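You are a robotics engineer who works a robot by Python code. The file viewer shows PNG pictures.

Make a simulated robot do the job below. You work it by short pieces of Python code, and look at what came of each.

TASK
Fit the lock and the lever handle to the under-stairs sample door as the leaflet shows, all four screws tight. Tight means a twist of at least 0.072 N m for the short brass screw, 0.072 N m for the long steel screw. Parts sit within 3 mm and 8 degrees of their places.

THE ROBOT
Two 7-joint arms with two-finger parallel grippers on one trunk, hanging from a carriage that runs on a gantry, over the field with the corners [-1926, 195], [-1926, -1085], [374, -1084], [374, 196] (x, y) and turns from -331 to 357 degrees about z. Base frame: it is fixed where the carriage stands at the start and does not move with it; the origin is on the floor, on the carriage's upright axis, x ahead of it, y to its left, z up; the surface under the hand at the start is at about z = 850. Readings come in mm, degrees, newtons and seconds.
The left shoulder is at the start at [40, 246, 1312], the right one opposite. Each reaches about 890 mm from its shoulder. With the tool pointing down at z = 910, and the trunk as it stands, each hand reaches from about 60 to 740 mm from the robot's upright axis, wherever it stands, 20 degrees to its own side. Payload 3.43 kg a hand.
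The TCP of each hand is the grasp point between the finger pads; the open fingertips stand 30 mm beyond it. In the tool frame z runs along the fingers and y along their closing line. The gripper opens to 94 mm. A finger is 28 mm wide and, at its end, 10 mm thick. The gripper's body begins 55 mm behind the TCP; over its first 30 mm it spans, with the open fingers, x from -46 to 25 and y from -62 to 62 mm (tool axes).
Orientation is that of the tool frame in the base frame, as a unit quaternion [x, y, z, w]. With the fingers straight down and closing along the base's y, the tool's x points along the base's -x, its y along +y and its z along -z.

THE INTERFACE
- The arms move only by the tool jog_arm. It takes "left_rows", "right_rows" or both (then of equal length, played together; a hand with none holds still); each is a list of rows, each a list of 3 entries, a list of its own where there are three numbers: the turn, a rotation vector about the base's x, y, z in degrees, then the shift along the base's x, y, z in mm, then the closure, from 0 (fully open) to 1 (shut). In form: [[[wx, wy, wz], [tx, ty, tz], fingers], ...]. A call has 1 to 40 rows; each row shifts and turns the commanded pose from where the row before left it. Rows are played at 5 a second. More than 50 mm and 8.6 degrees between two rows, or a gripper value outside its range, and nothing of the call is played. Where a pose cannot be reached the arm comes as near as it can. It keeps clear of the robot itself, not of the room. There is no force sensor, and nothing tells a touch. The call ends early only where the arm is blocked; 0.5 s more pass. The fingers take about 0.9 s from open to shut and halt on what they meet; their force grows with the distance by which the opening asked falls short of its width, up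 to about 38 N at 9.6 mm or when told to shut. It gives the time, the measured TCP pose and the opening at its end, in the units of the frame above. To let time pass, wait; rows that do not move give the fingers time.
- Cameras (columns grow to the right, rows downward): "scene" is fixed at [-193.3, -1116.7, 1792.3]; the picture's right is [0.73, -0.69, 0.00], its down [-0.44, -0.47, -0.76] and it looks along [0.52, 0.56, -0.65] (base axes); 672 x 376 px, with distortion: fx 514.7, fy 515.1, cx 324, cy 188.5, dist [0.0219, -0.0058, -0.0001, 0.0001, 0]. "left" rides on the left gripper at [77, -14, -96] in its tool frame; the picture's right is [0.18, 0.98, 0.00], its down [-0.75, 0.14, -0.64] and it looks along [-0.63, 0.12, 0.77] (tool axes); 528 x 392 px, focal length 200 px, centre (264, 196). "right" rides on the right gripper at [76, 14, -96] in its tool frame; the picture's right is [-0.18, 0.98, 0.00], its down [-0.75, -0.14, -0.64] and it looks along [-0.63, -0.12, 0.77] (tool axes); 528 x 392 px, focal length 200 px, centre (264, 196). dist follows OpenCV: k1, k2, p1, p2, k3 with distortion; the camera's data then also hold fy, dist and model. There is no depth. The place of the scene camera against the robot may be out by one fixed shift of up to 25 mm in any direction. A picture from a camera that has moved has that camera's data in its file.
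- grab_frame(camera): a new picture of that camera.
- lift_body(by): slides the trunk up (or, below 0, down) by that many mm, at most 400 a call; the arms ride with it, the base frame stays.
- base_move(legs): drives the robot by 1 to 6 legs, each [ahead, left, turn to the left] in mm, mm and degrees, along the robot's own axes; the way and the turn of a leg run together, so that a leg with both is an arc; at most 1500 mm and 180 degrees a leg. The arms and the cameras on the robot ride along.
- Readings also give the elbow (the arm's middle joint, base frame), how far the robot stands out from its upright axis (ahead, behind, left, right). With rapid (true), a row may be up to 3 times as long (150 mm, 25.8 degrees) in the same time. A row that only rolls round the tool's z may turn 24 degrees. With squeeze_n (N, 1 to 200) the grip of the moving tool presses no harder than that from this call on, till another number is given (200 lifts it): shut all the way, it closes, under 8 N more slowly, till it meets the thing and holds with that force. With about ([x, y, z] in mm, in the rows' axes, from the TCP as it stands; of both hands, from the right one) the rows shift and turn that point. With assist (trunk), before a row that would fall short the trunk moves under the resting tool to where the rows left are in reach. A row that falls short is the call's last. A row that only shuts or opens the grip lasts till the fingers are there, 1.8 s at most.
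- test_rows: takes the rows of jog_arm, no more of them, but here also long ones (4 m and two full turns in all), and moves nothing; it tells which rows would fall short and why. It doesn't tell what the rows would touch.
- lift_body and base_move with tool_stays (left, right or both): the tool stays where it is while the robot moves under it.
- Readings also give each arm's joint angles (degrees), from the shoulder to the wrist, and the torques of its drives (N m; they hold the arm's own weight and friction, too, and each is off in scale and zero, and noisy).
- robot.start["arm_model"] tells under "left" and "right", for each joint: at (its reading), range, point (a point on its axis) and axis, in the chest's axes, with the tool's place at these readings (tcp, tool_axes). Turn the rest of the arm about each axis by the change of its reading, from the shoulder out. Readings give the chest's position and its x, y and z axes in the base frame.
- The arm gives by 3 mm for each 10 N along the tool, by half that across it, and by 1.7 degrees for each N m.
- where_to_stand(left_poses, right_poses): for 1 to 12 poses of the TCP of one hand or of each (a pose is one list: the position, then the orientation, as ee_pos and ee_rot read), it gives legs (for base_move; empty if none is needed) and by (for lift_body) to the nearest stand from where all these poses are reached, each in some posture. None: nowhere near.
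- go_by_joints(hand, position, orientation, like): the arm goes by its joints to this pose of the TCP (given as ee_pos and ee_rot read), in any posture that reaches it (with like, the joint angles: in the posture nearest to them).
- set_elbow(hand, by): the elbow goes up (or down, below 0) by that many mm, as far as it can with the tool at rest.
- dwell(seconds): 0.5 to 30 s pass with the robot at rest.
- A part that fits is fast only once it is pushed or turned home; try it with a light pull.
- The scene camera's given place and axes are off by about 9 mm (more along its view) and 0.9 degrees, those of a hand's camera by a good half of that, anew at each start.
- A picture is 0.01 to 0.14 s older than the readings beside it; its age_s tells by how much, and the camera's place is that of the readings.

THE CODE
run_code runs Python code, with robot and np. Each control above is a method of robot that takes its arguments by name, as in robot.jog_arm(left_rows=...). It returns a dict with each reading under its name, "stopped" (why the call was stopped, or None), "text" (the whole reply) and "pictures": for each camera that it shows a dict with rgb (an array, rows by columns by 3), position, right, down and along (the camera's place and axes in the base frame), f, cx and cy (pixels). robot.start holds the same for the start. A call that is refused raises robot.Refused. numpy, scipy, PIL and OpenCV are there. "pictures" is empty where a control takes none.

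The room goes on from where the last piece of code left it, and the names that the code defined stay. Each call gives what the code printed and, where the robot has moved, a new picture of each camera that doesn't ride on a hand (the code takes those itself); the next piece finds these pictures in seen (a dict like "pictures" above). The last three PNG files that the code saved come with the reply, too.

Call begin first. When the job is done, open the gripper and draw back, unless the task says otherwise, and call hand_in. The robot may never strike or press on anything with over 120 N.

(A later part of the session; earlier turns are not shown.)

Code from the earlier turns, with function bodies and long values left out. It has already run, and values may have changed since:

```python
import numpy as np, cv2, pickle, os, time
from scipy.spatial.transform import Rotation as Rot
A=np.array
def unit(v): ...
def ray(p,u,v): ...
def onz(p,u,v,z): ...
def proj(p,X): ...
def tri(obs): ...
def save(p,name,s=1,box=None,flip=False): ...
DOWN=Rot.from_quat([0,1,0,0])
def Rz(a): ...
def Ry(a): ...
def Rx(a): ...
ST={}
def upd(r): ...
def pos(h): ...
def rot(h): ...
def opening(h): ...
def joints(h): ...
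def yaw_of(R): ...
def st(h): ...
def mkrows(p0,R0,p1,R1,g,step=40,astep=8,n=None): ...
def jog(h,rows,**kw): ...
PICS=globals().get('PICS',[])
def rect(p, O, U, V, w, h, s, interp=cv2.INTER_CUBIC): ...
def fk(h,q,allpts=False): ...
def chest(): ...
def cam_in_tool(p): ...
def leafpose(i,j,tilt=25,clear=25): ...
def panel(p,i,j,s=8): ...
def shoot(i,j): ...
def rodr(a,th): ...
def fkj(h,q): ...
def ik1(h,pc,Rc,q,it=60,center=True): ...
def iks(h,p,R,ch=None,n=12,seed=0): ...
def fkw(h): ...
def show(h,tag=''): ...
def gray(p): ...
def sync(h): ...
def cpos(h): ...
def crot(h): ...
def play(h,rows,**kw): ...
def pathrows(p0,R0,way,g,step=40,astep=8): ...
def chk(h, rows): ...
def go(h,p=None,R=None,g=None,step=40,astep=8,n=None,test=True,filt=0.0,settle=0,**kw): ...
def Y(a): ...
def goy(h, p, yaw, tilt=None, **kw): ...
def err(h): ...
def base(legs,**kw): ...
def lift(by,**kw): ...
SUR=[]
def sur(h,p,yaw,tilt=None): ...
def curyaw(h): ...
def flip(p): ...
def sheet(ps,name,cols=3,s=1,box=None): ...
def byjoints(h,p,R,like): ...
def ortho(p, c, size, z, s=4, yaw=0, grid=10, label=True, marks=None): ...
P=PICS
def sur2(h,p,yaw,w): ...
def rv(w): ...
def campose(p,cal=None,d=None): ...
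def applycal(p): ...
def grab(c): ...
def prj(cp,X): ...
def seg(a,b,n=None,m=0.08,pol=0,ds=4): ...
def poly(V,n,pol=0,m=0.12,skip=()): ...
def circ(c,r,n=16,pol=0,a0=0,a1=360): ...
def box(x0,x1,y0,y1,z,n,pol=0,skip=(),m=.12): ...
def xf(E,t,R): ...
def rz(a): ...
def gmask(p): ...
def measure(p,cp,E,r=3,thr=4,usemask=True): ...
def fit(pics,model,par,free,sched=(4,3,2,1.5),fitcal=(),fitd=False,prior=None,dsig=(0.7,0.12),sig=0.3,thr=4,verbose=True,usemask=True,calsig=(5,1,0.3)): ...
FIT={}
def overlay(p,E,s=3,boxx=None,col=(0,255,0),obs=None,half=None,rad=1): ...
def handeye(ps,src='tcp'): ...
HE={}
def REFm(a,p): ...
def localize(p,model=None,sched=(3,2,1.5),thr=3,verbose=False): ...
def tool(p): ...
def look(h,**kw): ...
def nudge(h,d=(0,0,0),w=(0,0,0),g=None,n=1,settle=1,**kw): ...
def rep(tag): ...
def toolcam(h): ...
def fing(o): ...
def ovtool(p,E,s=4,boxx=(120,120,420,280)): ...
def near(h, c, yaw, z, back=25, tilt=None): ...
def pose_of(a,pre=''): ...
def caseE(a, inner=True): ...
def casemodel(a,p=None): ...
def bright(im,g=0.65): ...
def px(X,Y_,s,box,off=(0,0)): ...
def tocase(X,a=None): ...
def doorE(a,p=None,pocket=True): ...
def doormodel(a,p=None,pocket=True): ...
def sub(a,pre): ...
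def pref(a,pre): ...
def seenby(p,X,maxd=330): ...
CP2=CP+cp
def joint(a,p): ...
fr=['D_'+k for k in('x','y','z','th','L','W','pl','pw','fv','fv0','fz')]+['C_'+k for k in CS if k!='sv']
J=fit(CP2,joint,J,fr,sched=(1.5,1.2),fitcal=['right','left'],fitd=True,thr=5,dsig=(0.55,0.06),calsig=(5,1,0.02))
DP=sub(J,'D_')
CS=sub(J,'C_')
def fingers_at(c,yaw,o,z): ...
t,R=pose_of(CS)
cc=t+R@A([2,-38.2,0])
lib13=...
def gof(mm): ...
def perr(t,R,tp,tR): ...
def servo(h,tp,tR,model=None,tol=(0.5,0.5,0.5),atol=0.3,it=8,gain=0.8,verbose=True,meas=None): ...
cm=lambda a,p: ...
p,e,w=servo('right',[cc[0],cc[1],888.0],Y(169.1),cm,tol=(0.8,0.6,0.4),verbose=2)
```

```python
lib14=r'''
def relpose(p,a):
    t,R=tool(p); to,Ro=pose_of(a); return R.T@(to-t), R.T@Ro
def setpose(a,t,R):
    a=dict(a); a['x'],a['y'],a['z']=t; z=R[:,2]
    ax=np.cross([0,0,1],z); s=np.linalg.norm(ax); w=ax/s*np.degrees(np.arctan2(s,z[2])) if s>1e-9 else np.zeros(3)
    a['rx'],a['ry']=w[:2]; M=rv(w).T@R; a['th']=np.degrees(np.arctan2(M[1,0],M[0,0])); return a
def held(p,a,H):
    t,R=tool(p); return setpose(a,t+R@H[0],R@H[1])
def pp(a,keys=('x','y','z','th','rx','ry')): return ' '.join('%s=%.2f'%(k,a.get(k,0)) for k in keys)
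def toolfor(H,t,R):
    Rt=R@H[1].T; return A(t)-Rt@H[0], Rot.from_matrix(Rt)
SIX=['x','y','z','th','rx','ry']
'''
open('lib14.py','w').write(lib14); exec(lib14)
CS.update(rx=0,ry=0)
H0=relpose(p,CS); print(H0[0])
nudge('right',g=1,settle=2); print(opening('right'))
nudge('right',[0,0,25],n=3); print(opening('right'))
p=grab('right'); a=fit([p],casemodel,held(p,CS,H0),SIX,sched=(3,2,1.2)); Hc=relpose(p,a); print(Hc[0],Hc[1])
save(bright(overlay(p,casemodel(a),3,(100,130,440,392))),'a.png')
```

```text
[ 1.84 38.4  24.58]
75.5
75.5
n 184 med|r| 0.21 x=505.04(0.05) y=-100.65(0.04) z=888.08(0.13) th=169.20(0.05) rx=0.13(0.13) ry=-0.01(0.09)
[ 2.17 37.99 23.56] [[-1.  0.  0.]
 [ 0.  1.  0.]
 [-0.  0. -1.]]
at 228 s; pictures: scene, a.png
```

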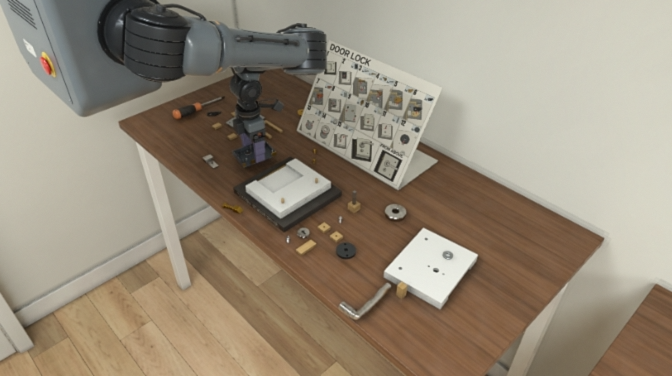

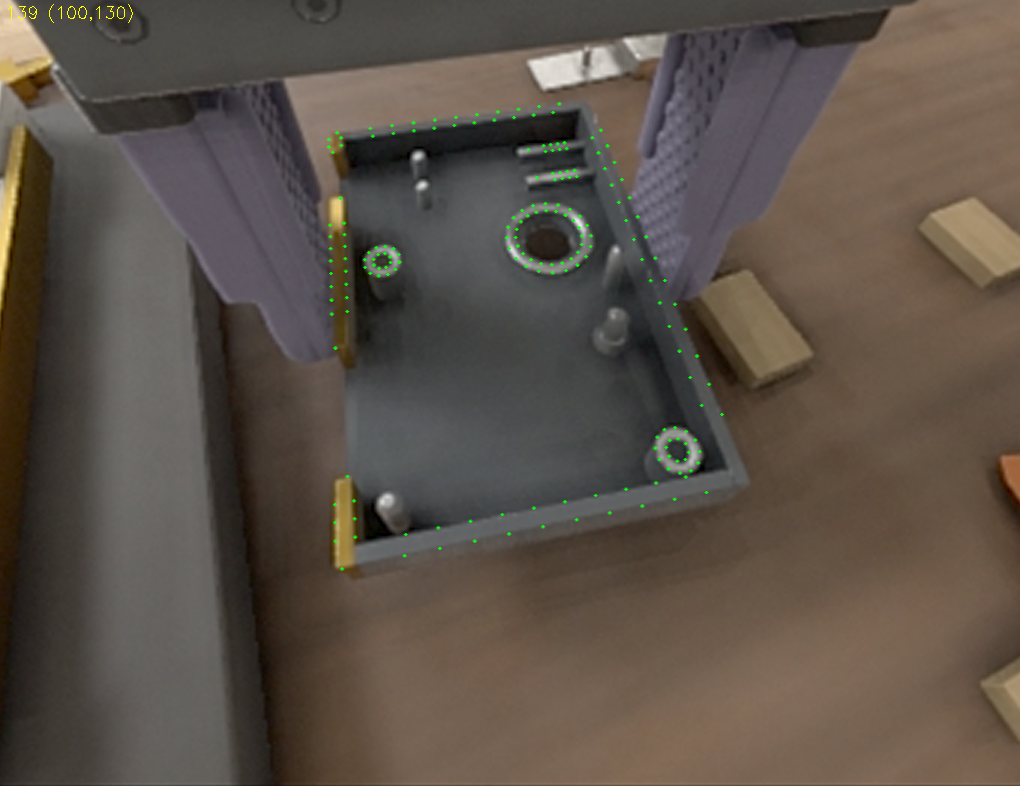

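```python
lib15=r'''
def boxpts(x0,x1,y0,y1,z0,z1): return A([[x,y,z] for x in(x0,x1) for y in(y0,y1) for z in(z0,z1)],float)
def setexcl(p,hulls,dil=3):
    m=np.zeros((392,528),np.uint8)
    for Hh in hulls:
        uv,z=prj(campose(p),A(Hh)[:,:3]); uv=uv[z>5]
        if len(uv)>2: cv2.fillConvexPoly(m,cv2.convexHull(np.clip(uv,-3000,3000).astype(np.int32)),1)
    p['excl']=cv2.dilate(m,np.ones((2*dil+1,2*dil+1),np.uint8))
def handhulls(h,t=None,R=None,o=None):
    t=pos(h) if t is None else t; R=rot(h).as_matrix() if R is None else R; o=opening(h) if o is None else o
    B=[boxpts(-14,14,s*o/2,s*(o/2+10),0,30) for s in(1,-1)]+[boxpts(-15,15,s*o/2,s*(o/2+16),-55,3) for s in(1,-1)]+[boxpts(-46,25,-62,62,-200,-45),boxpts(25,100,-35,35,-130,-80)]
    return [xf(b,t,R) for b in B]
def viewpose(h,target,yaw,tilt,dist,row=235,col=263.5):
    # pose of the hand whose camera sees target at the given pixel; tilt>0 leans the fingers toward the target
    R=Rz(yaw)*Ry(-tilt)*DOWN; M=R.as_matrix(); T,Rc=HE[h]
    d=unit(M@Rc@A([(col-263.5)/200.5,(row-195.5)/200.5,1])); return A(target)-d*dist-M@T,R
CASEBOX=boxpts(-54,54,-76,0,-14,0)
'''
open('lib15.py','w').write(lib15); exec(lib15)
tD,RD=pose_of(DP)
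def door(u,v,z): return tD+RD@A([u,v,z],float)
nudge('right',[0,0,45],n=2)
tp,tR=toolfor(Hc,door(0,0.3,22),RD); print(tp,yaw_of(tR))
goy('right',[tp[0],tp[1],960],yaw_of(tR),astep=6); go('right',tp,tR,settle=2); st('right')
vp,vR=viewpose('left',door(0,-20,5),-90,35,195); print(vp)
goy('left',[480,60,1040],-90); go('left',vp+[0,30,30],vR); go('left',vp,vR,settle=1); st('left')
pr=grab('right'); pl=grab('left')
a=held(pr,CS,Hc)
sheet([bright(overlay(q,np.vstack([casemodel(a),doormodel(DP)]),2.5,(100,130,440,392)),.8) for q in(pr,pl)],'a.png',2)
```

```text
[ 486.94 -214.19  937.57] -0.07112487555909419
right pos [ 484.9 -213.8  934.7] yaw 0.3 z [-0.0, 0.002, -1.0] open 75.5 j [69.7, 33.8, -106.0, 109.2, -69.0, -24.7, 162.8] t 236.8
[ 478.84 -137.14  948.54]
left pos [ 479.7 -136.8  948.8] yaw -90.0 z [0.003, -0.572, -0.82] open 94.1 j [67.4, 22.8, -110.2, 103.6, -30.3, -16.0, 65.5] t 241.6
at 242 s; pictures: scene, a.png
```

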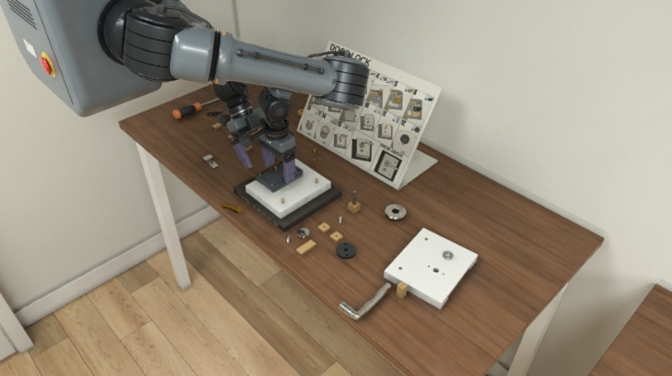

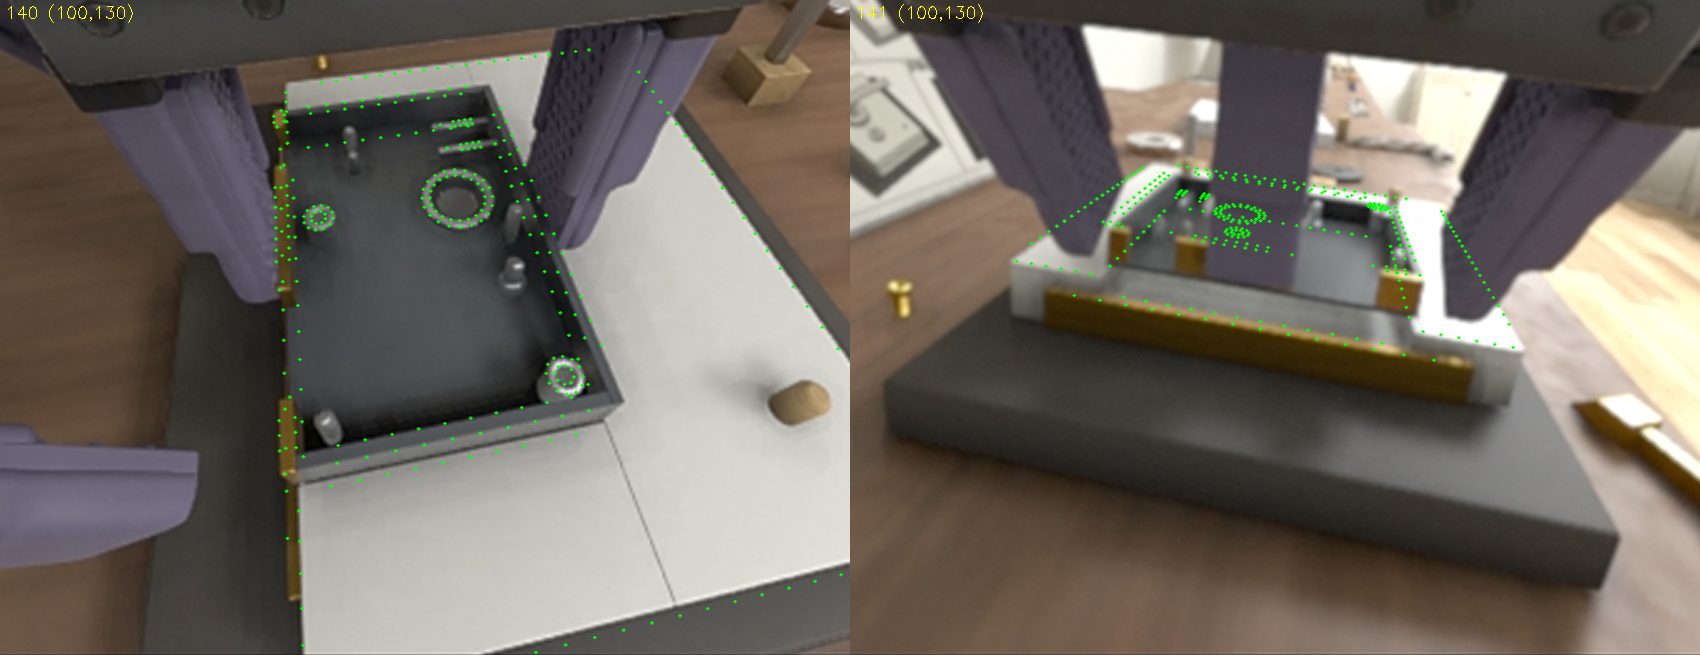

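```python
def REFm(a,p): return doormodel(DP)
REF=REFm
def locboth(pr,pl,sched=(6,4,2,1.5)):
    for q,o in((pr,'left'),(pl,'right')):
        q['d']=np.zeros(6); applycal(q)
    a=held(pr,CS,Hc); cb=xf(CASEBOX,*pose_of(a))
    setexcl(pr,[cb]+handhulls('left')); localize(pr,sched=sched,verbose=True)
    a=held(pr,CS,Hc); cb=xf(CASEBOX,*pose_of(a))
    setexcl(pl,[cb]+handhulls('right')); localize(pl,sched=sched,verbose=True)
    return a
a=locboth(pr,pl); print(pp(a)); st('right'); print(tool(pr)[0],cpos('right'),ST['chest position'], pr['chest'])
sheet([bright(overlay(q,np.vstack([casemodel(a),doormodel(DP)]),2.5,(100,130,440,392)),.8) for q in(pr,pl)],'a.png',2)
```

```text
loc 140 [-1.51  0.08 -0.46  0.04  0.03  0.02] (59, 0.04, [0.14, 0.19, 0.14])
loc 141 [ 0.57  0.14  0.7  -0.01 -0.03  0.04] (54, 0.16, [0.32, 0.21, 0.26])
x=483.78 y=-175.75 z=911.28 th=0.46 rx=0.05 ry=-0.16
right pos [ 485.1 -213.9  935. ] yaw 0.2 z [0.0, 0.0, -1.0] open 75.5 j [69.7, 33.8, -106.0, 109.1, -68.9, -24.7, 162.7] t 241.6
[ 486.11 -213.76  934.79] [ 486.94 -214.19  937.57] [136.4, -70.2, 1412.8] (array([ 136.4,  -70.2, 1412.8]), array([[ 1.,  0.,  0.],
       [-0.,  1.,  0.],
       [-0.,  0.,  1.]]))
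at 242 s; pictures: a.png
```

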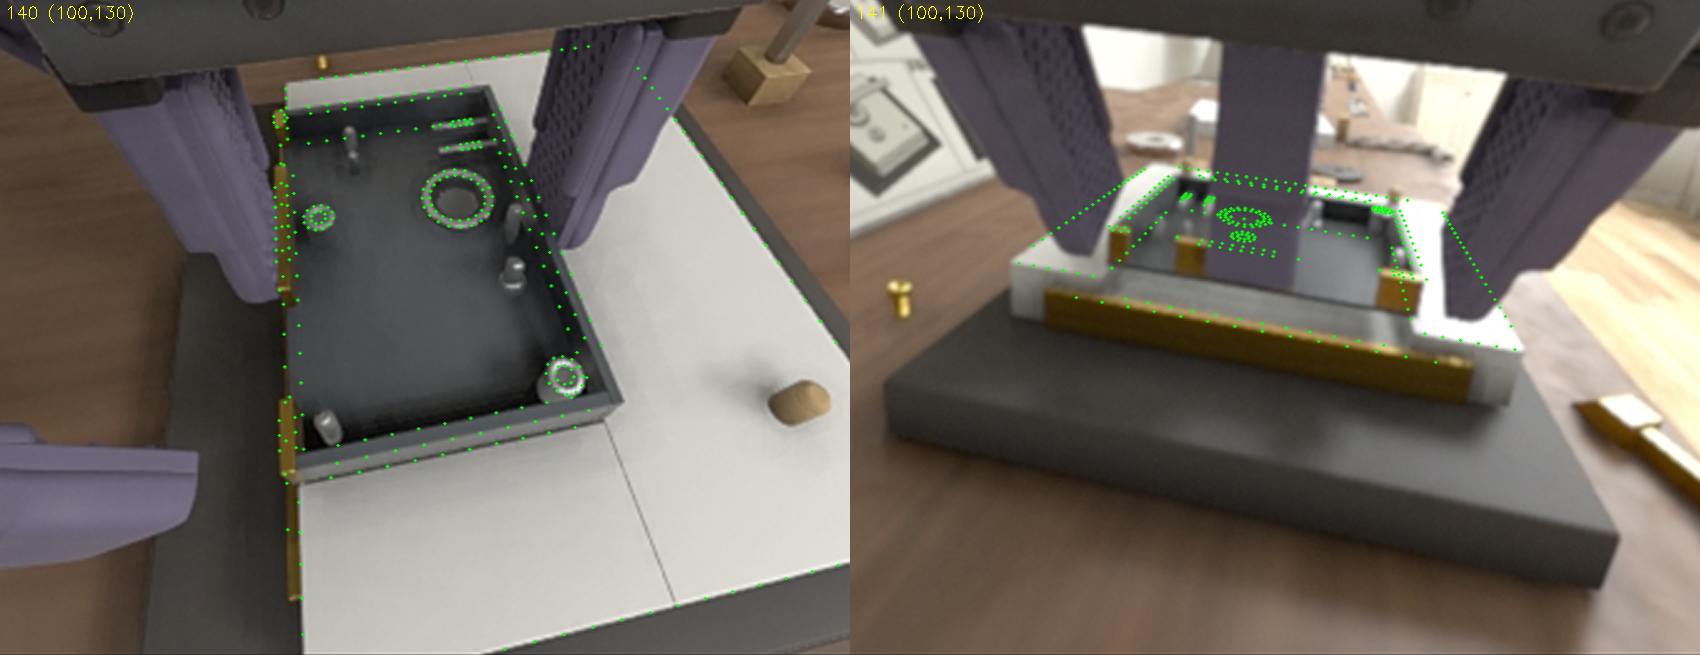

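```python
def casefit(pr,pl,a):
    pr.pop('excl',None); setexcl(pl,handhulls('right',*tool(pr)),2)
    return fit([pr,pl],casemodel,a,SIX,sched=(2,1.5,1.2),verbose=False)
a2=casefit(pr,pl,a); print(pp(a)); print(pp(a2)); print([np.median(np.abs(r)) for r in FIT['res']])
a3=fit([pl],casemodel,a,['x','z'],sched=(2,1.5,1.2))
def indoor(a):
    t,R=pose_of(a); return RD.T@(t-tD), np.degrees(Rot.from_matrix(RD.T@R).as_rotvec())
def case_meas(tgt):
    def m():
        pr=grab('right'); pl=grab('left'); a=locboth2(pr,pl); t,w=indoor(a); pr['case']=a; pr['pl']=pl
        return pr,RD@(A(tgt)-t),-RD@w
    return m
def locboth2(pr,pl,sched=(4,2.5,1.5)):
    a=held(pr,CS,Hc); cb=xf(CASEBOX,*pose_of(a))
    setexcl(pr,[cb]+handhulls('left')); localize(pr,sched=sched)
    a=held(pr,CS,Hc); cb=xf(CASEBOX,*pose_of(a))
    setexcl(pl,[cb]+handhulls('right')); localize(pl,sched=sched)
    return casefit(pr,pl,a)
p,e,w=servo('right',None,None,meas=case_meas([0,1.2,16]),tol=(0.3,0.6,0.7),atol=0.25,verbose=2,it=10)
sheet([bright(overlay(q,np.vstack([casemodel(p['case'])]),2.5,(100,130,440,392)),.8) for q in(p,p['pl'])],'a.png',2)
```

```text
x=483.78 y=-175.75 z=911.28 th=0.46 rx=0.05 ry=-0.16
x=483.83 y=-175.96 z=910.91 th=0.51 rx=0.09 ry=-0.35
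[np.float64(0.24622338829434331), np.float64(0.5911945935578988)]
n 71 med|r| 0.46 x=483.58(0.07) z=910.53(0.07)
servo 0 e [ 0.93  0.64 -2.93] w [-0.08  0.29 -0.35] (59, 0.04, [0.14, 0.19, 0.14]) id 142
servo 1 e [-0.67  0.81 -0.58] w [-0.18 -0.38  0.19] (57, 0.05, [0.15, 0.19, 0.14]) id 144
servo 2 e [ 0.56 -0.49 -0.5 ] w [0.26 0.02 0.14] (58, 0.05, [0.14, 0.19, 0.15]) id 146
servo 3 e [0.65 0.06 0.42] w [-0.12 -0.24 -0.31] (52, 0.07, [0.15, 0.2, 0.15]) id 148
servo 4 e [0.28 0.14 0.12] w [ 0.05 -0.24 -0.19] (57, 0.04, [0.14, 0.19, 0.14]) id 150
at 244 s; pictures: scene, a.png
```

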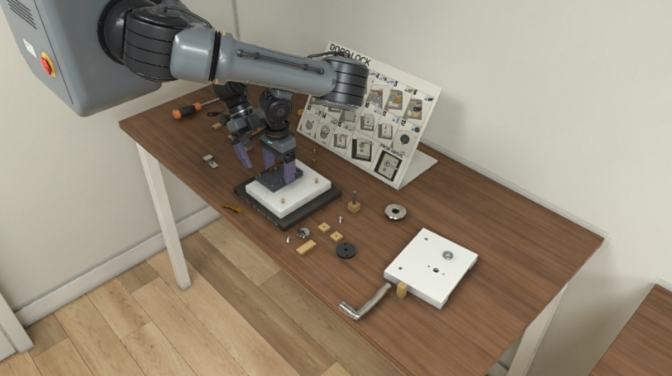

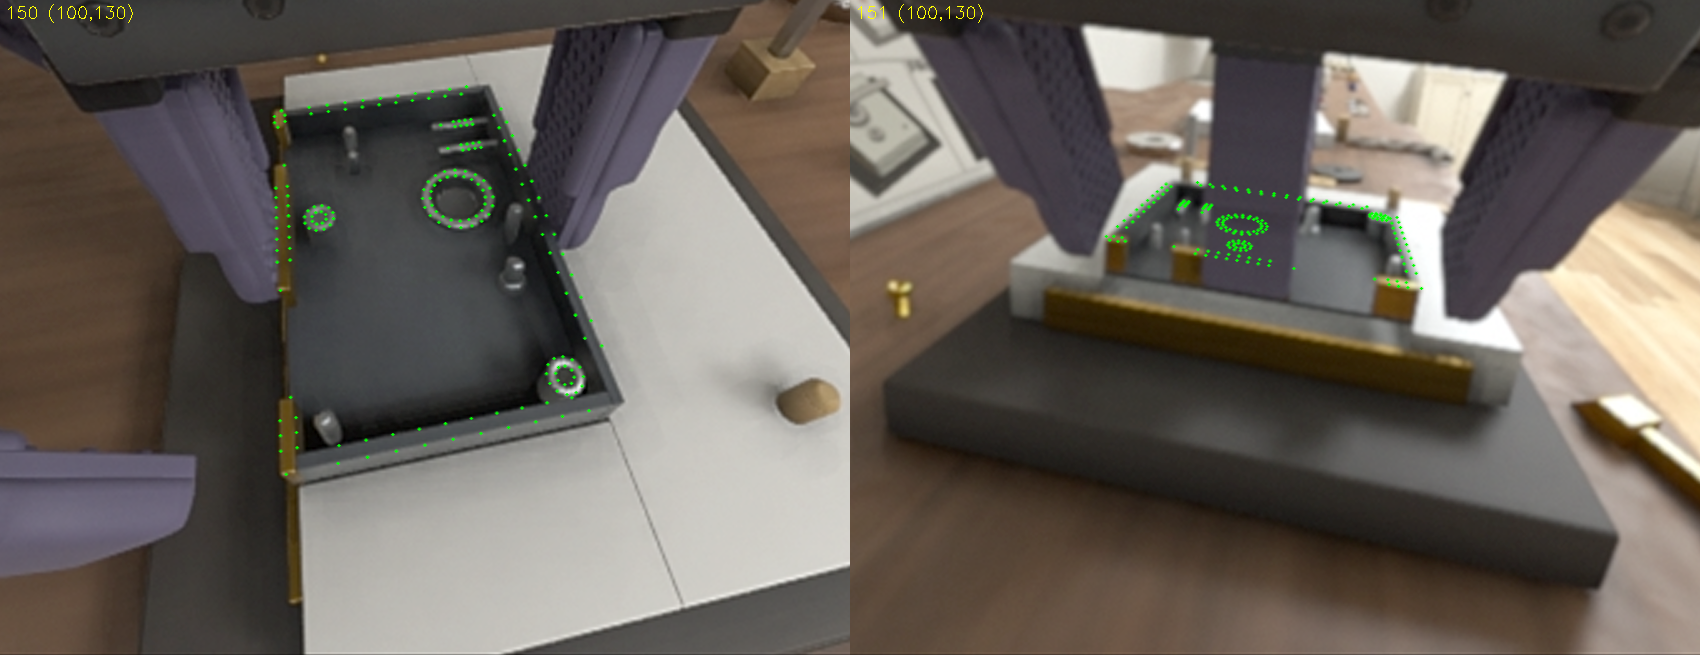

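```python
m=case_meas([0,1.2,7])
zc0=cpos('right')[2]; z0=indoor(p['case'])[0][2]
for k in range(6):
    nudge('right',[0.6*e[0],0.6*e[1],-1.3],0.5*w)
    p,e,w=m(); t,_=indoor(p['case']); lag=t[2]-(z0+cpos('right')[2]-zc0); print(k,t,w,'lag %.2f'%lag,ST['right_joint torques'])
    if lag>1.6: break
sheet([bright(overlay(q,np.vstack([casemodel(p['case'])]),2.5,(100,130,440,392)),.8) for q in(p,p['pl'])],'a.png',2)
```

```text
0 [ 0.13  1.01 14.8 ] [-0.05  0.31  0.12] lag 0.22 [17.44, -0.25, 8.25, 2.83, -0.18, 0.23, 0.03]
1 [ 0.68  1.98 14.07] [-0.02  0.3   0.13] lag 0.79 [17.23, -0.22, 7.95, 2.68, -0.08, 0.19, 0.07]
2 [-0.12  1.29 13.32] [-0.08  0.38  0.13] lag 1.34 [17.14, 0.55, 7.96, 3.06, -0.07, 0.16, 0.06]
3 [ 0.22  2.1  11.91] [-0.03 -0.47  0.09] lag 1.24 [17.24, -0.16, 8.06, 2.8, -0.09, 0.13, 0.07]
4 [-0.37  1.27 10.63] [0.26 0.05 0.09] lag 1.25 [17.67, -0.29, 7.6, 3.2, -0.26, 0.32, 0.12]
5 [-0.44  1.29  9.23] [-0.1  -0.15 -0.03] lag 1.15 [17.0, 0.58, 8.06, 3.39, -0.06, 0.26, 0.1]
at 247 s; pictures: scene, a.png
```

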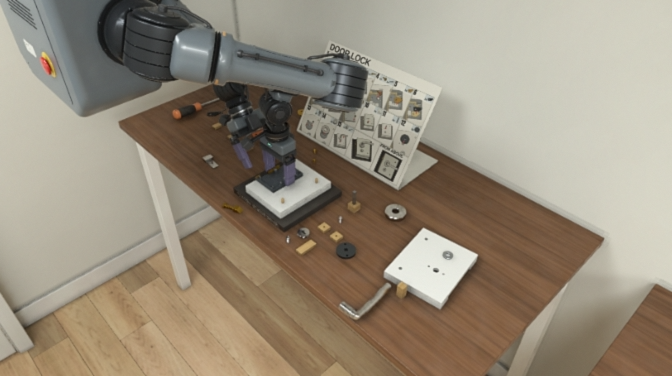

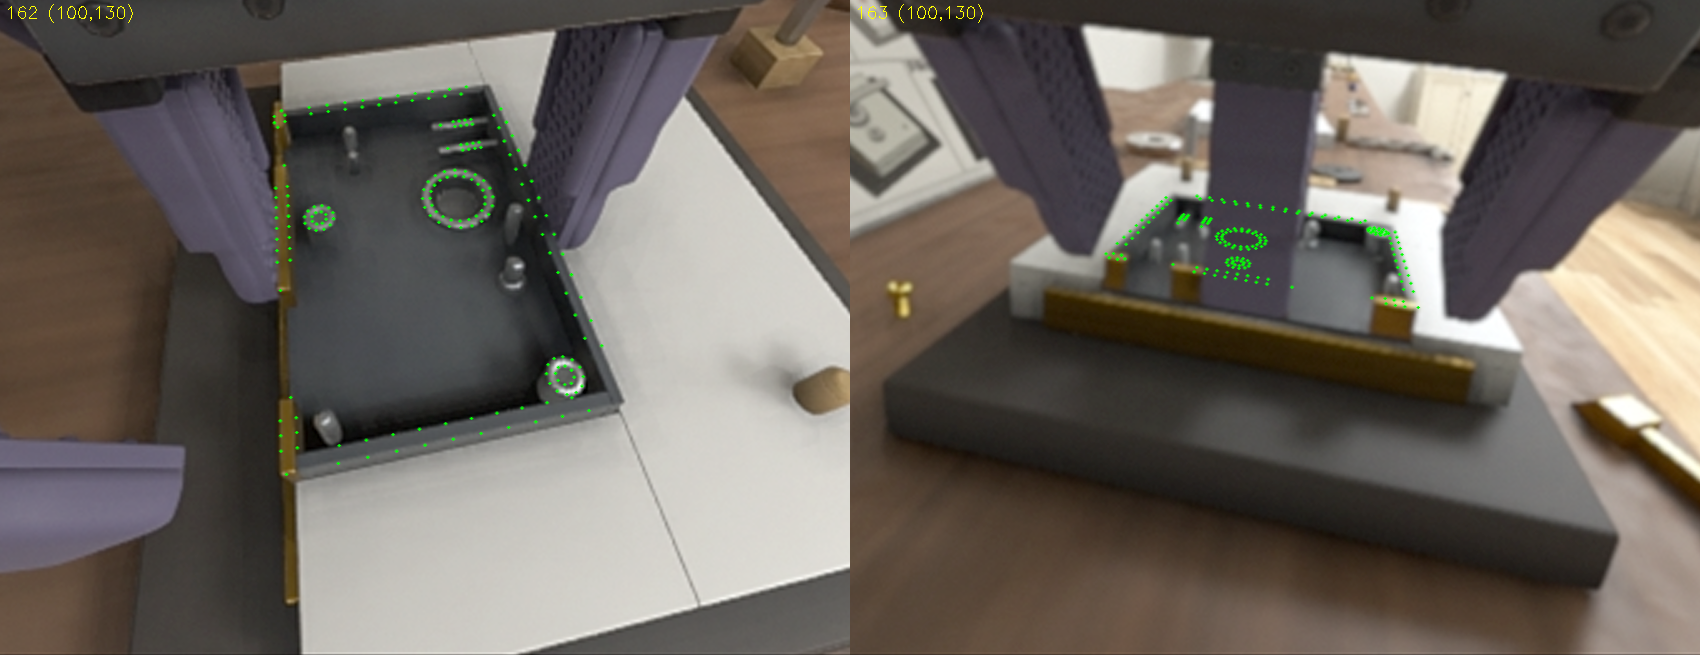

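```python
m=case_meas([0,-0.2,7]); e=RD@(A([0,-0.2,7])-t)
for k in range(5):
    nudge('right',[0.6*e[0],0.7*e[1],-1.1],0.5*w)
    p,e,w=m(); t,_=indoor(p['case']); lag=t[2]-(z0+cpos('right')[2]-zc0); print(k,t,w,'lag %.2f'%lag,ST['right_joint torques'],tool(p)[0])
    if lag>3.0: break
sheet([bright(overlay(q,np.vstack([casemodel(p['case'])]),2.5,(100,130,440,392)),.8) for q in(p,p['pl'])],'a.png',2)
```

```text
0 [-0.29 -0.29  7.38] [-0.1  -0.24  0.06] lag 0.40 [17.13, -0.33, 7.9, 3.17, -0.06, 0.21, 0.08] [ 486.72 -214.59  923.23]
1 [ 0.06 -0.45  6.39] [ 0.26  0.29 -0.03] lag 0.52 [17.69, 0.67, 8.22, 3.16, -0.16, 0.1, 0.08] [ 487.09 -214.65  922.41]
2 [ 0.43 -0.49  6.41] [ 0.02 -0.02  0.09] lag 1.64 [16.36, -0.03, 6.91, 2.18, -0.16, 0.01, 0.08] [ 487.49 -214.72  922.28]
3 [ 0.24 -0.42  6.13] [ 0.25 -0.02  0.  ] lag 2.45 [16.23, 0.43, 6.14, 1.49, 0.03, -0.19, 0.04] [ 487.37 -214.56  922.04]
4 [ 0.24 -0.43  5.86] [ 0.42  0.12 -0.01] lag 3.28 [15.13, 0.25, 5.92, 1.48, 0.21, 0.12, 0.07] [ 487.33 -214.54  921.93]
at 250 s; pictures: scene, a.png
```

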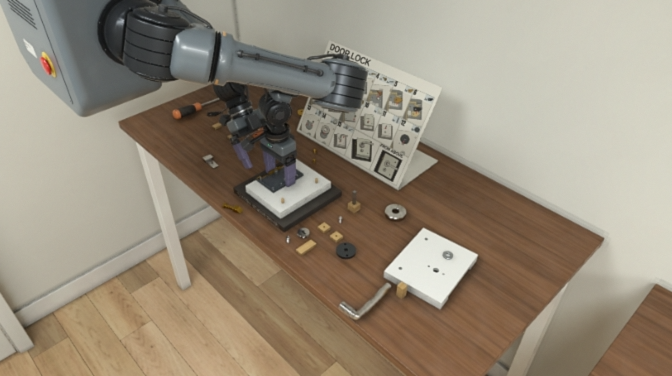

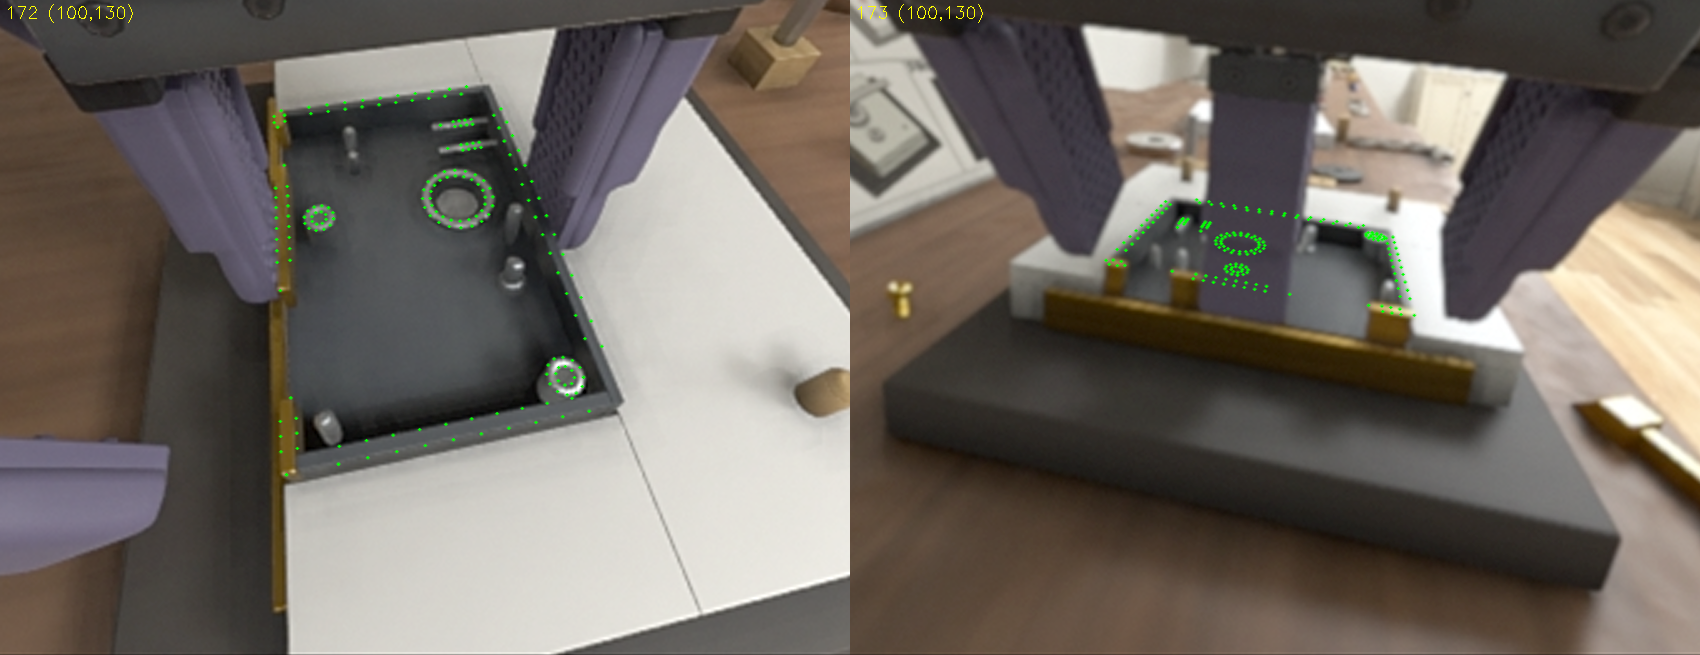

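```python
nudge('right',[0,0,2.5]); nudge('right',g=gof(88),settle=1); nudge('right',[0,0,25],n=2)
go('left',cpos('left')+[0,60,50])
a=dict(p['case']); views=[]
def lookcase():
    q=grab('right'); views.append(q)
goy('right',[520,-215,945],5,g=0,settle=1); lookcase()
goy('right',[490,-185,945],90,settle=1); lookcase()
goy('right',[455,-215,945],180,settle=1); lookcase()
goy('right',[485,-240,945],260,settle=1); lookcase()
def jm(a,p): return np.vstack([doormodel(DP,pocket=False),casemodel(a)])
a=fit(views,jm,a,SIX,sched=(4,2.5,1.5,1.2),fitd=True,dsig=(0.6,0.06)); print(indoor(a)); CI=a
sheet([bright(overlay(q,jm(a,q),2.5,(100,170,440,392)),.8) for q in views],'a.png',2)
```

```text
n 978 med|r| 0.19 x=484.88(0.05) y=-176.75(0.03) z=897.76(0.08) th=0.15(0.03) rx=-0.18(0.08) ry=-0.00(0.07)
(array([ 0.13, -0.26,  5.73]), array([-0.18, -0.  ,  0.  ]))
at 262 s; pictures: scene, a.png
```

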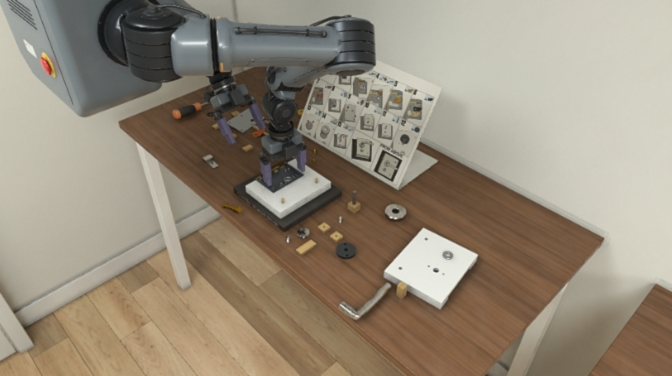

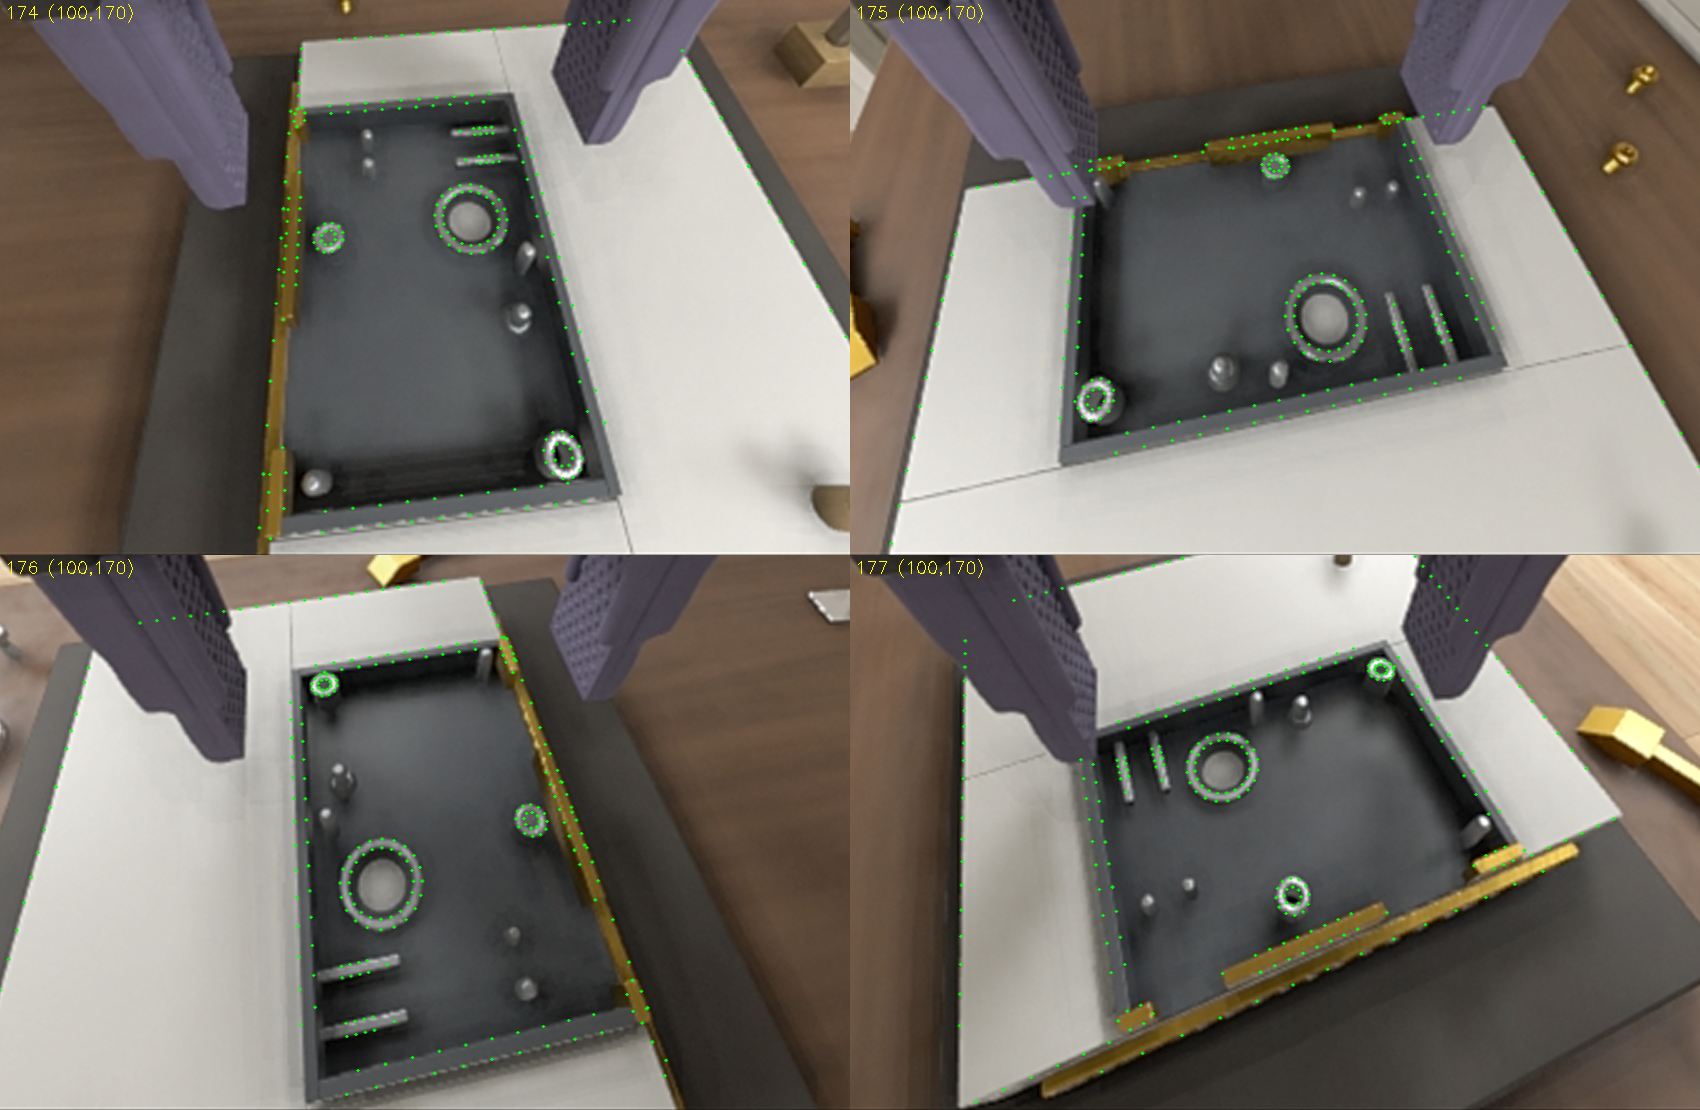

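```python
fr=[k for k in CI if k!='sv']
CI=fit(views,jm,CI,fr,sched=(1.5,1.2),fitd=True,dsig=(0.6,0.06),prior={k:0.5 for k in fr}); print(indoor(CI))
REF=lambda a,p: np.vstack([doormodel(DP,pocket=False),casemodel(CI)])
goy('left',[450,230,1100],-90)
LT=[]
goy('right',[400,-190,960],200)
for yw,bk in [(200,25),(120,25),(60,25),(5,30)]:
    LT.append(near('right',(340,-180),yw,925,bk))
sheet(LT,'a.png',2,s=3,box=(130,190,400,392))
sheet([bright(ortho(q,(340,-180),(110,80),860,6)) for q in LT],'b.png',2)
```

```text
n 1003 med|r| 0.12 x=484.97(0.05) y=-176.84(0.04) z=897.77(0.11) th=0.14(0.03) L=108.05(0.09) W=76.07(0.06) t=2.95(0.03) ft=3.13(0.04) f0=-39.65(0.11) f1=-12.77(0.12) f2=29.49(0.11) f3=46.43(0.10) b1u=7.85(0.05) b1v=-12.27(0.05) b2u=-46.33(0.06) b2v=-65.32(0.07) bz=-0.08(0.09) bR=4.02(0.02) br=2.54(0.03) ru=13.97(0.04) rv=-55.25(0.05) rz=-9.49(0.10) rR=11.07(0.03) rr=8.97(0.03) s1=32.43(0.05) s2=43.49(0.06) st=2.33(0.05) sz=-6.90(0.15) rx=-0.01(0.08) ry=0.03(0.07)
(array([ 0.22, -0.35,  5.73]), array([-0.01,  0.03, -0.  ]))
178 [316.5, -188.6, 925.0] 200 err [-0.1 -0.1 -4.8] [-0.07 -0.25  0.15] j [67, 23, -123, 127, -67, -42, -8] 1411.7
179 [327.5, -158.3, 925.0] 120 err [-1.4  0.1 -2.8] [-0.11 -0.2   0.16] j [66, 18, -119, 123, -72, -39, 75] 1412.0
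180 [352.5, -158.3, 925.0] 60 err [-1.4 -0.5 -2.3] [-0.26 -0.02  0.26] j [66, 20, -116, 121, -72, -37, 129] 1412.8
181 [369.9, -177.4, 925.0] 5 err [-0.6 -0.7 -2.9] [0.45 0.25 0.62] j [51, 31, -96, 120, -83, -42, 172] 1411.4
at 275 s; pictures: scene, a.png, b.png
```

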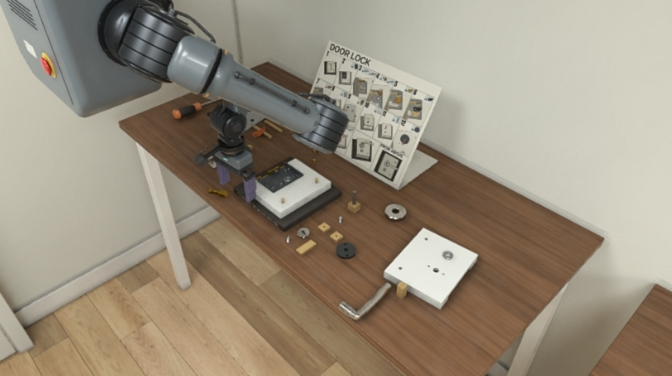

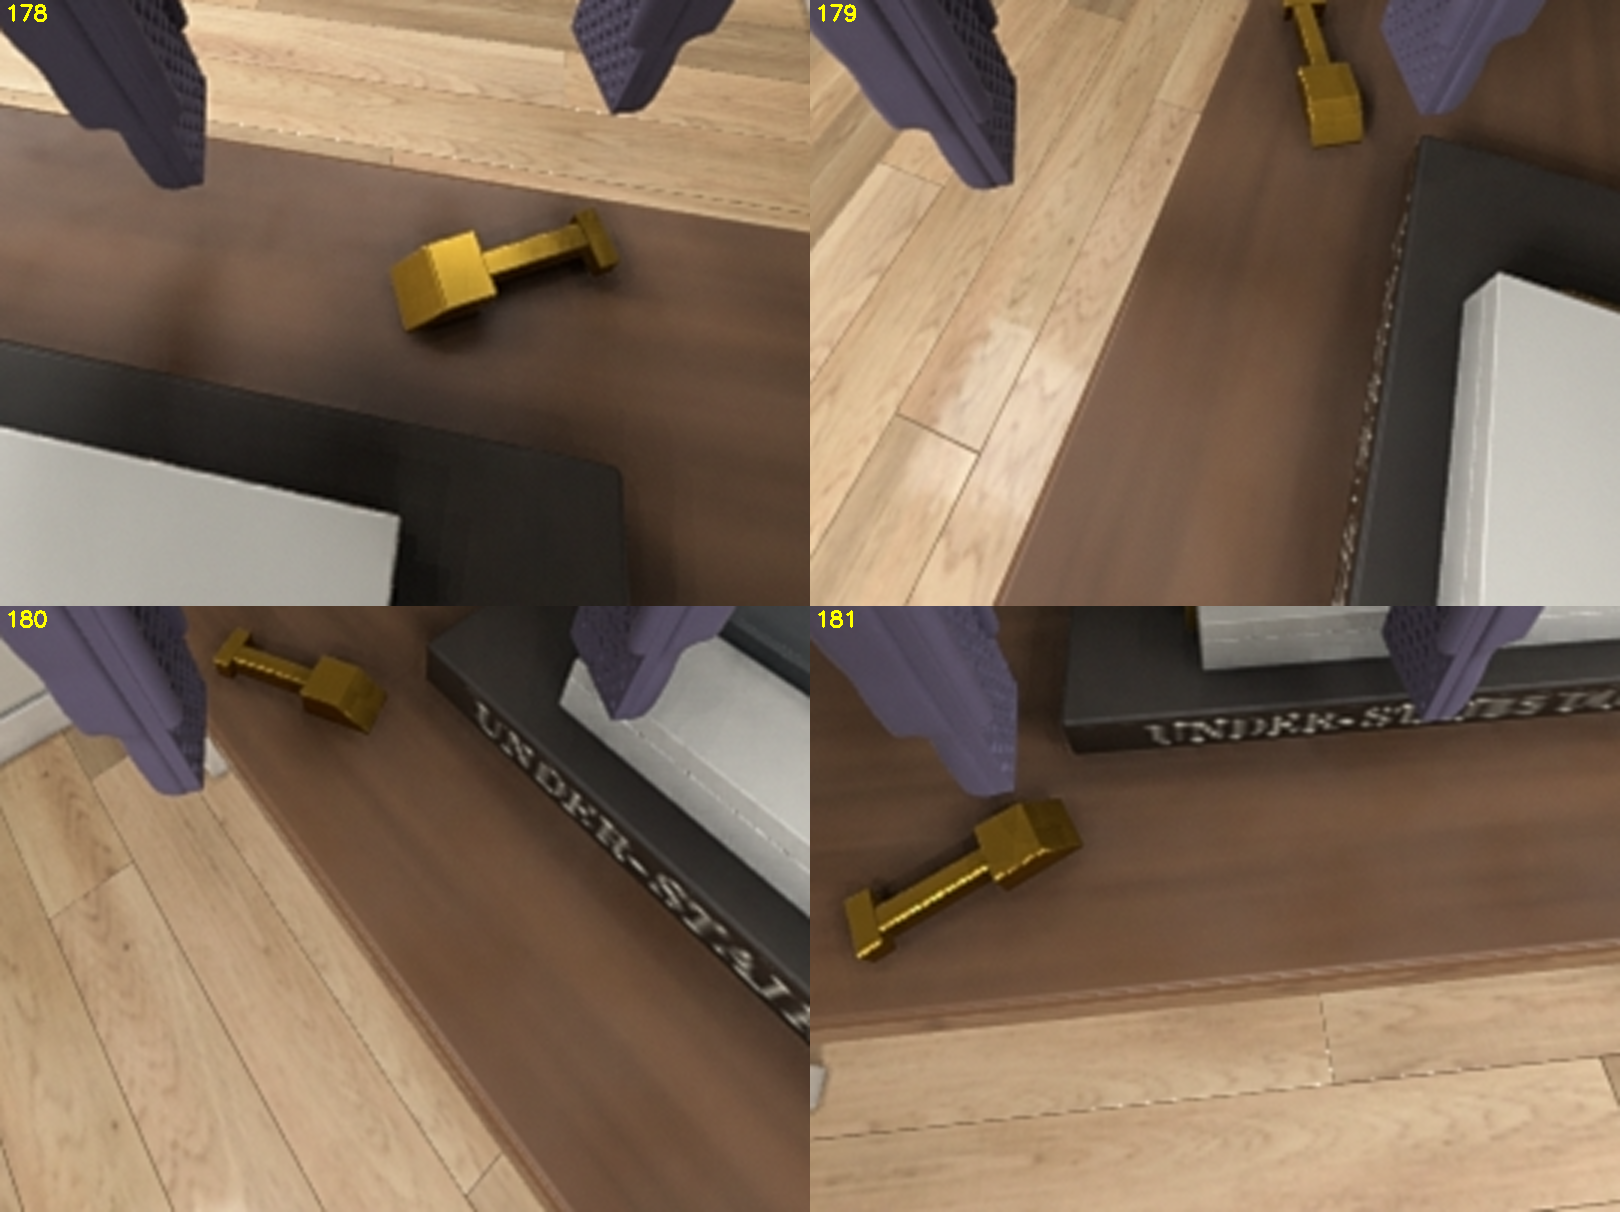

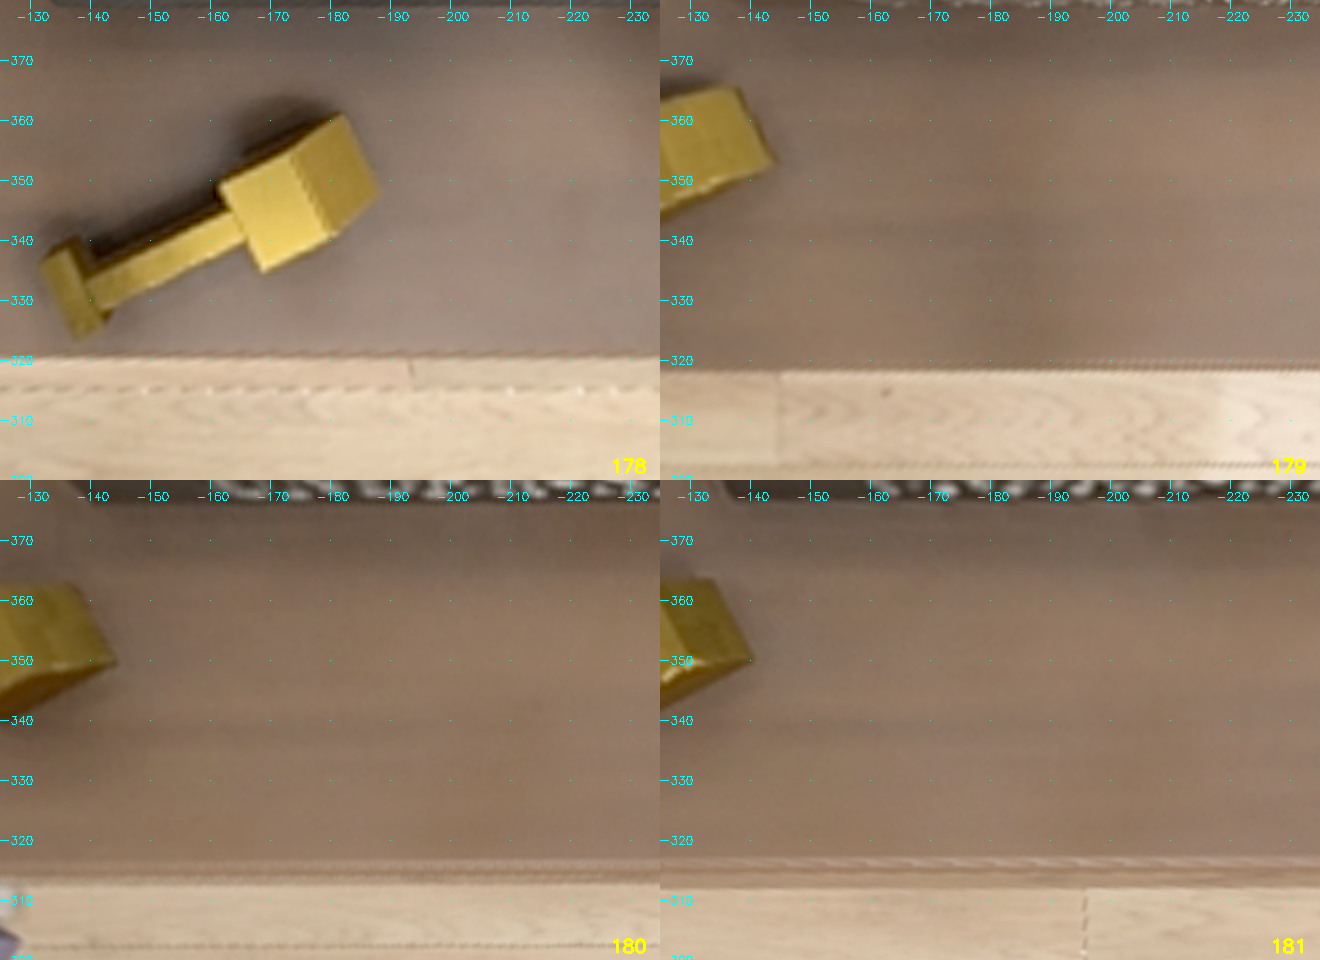

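```python
def sur(h,p,yaw,tilt=None):
    goy(h,p,yaw,tilt,settle=2,filt=0.5); q=grab(h); SUR.append(q); e=err(h); print(q['id'],p,yaw,'err',e[0],'j',np.round(joints(h)).astype(int).tolist(),ST['chest position'][2]); return q
print(opening('right'))
goy('right',[380,-130,950],60,filt=0.7)
base([[-80,0,0]])
LT2=[]
for yw,bk in [(60,25),(130,25),(200,25),(260,25)]:
    LT2.append(near('right',(345,-115),yw,925,bk))
DB=[]
for yw,bk in [(260,25),(190,25),(110,25),(30,25)]:
    DB.append(near('right',(400,30),yw,910,bk))
sheet([bright(ortho(q,(345,-115),(80,70),860,6)) for q in LT2],'a.png',2)
sheet(DB,'b.png',2,s=4,box=(170,210,370,360))
sheet([bright(ortho(q,(400,30),(80,70),860,6)) for q in DB],'c.png',2)
```

```text
94.0
base [61.9, -69.4, -0.0] [57.0, -68.7, 1412.7]
182 [357.5, -93.3, 925.0] 60 err [-1.15  0.15  0.1 ] j [72, 10, -114, 104, -68, -24, 123] 1412.7
183 [328.9, -95.8, 925.0] 130 err [-0.7 -0.3 -0.1] j [80, 6, -125, 110, -59, -21, 61] 1414.2
184 [321.5, -123.6, 925.0] 200 err [-0.2  -0.65  0.05] j [83, 8, -130, 114, -55, -22, -8] 1413.0
185 [340.7, -139.6, 925.0] 260 err [0.05 0.25 0.55] j [83, 11, -129, 113, -54, -21, -72] 1414.8
186 [395.7, 5.4, 910.0] 260 err [-0.05 -1.    0.8 ] j [77, -9, -122, 84, -60, -10, -76] 1414.5
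187 [375.4, 25.7, 910.0] 190 err [ 0.35  0.5  -0.85] j [66, -8, -108, 79, -71, -21, -13] 1414.5
188 [391.4, 53.5, 910.0] 110 err [ 0.15  0.1  -0.5 ] j [61, -11, -101, 70, -75, -25, 60] 1414.2
189 [421.7, 42.5, 910.0] 30 err [ 0.6 -0.3 -0.1] j [59, -9, -95, 65, -77, -28, 133] 1413.0
at 295 s; pictures: scene, a.png, b.png, c.png
```

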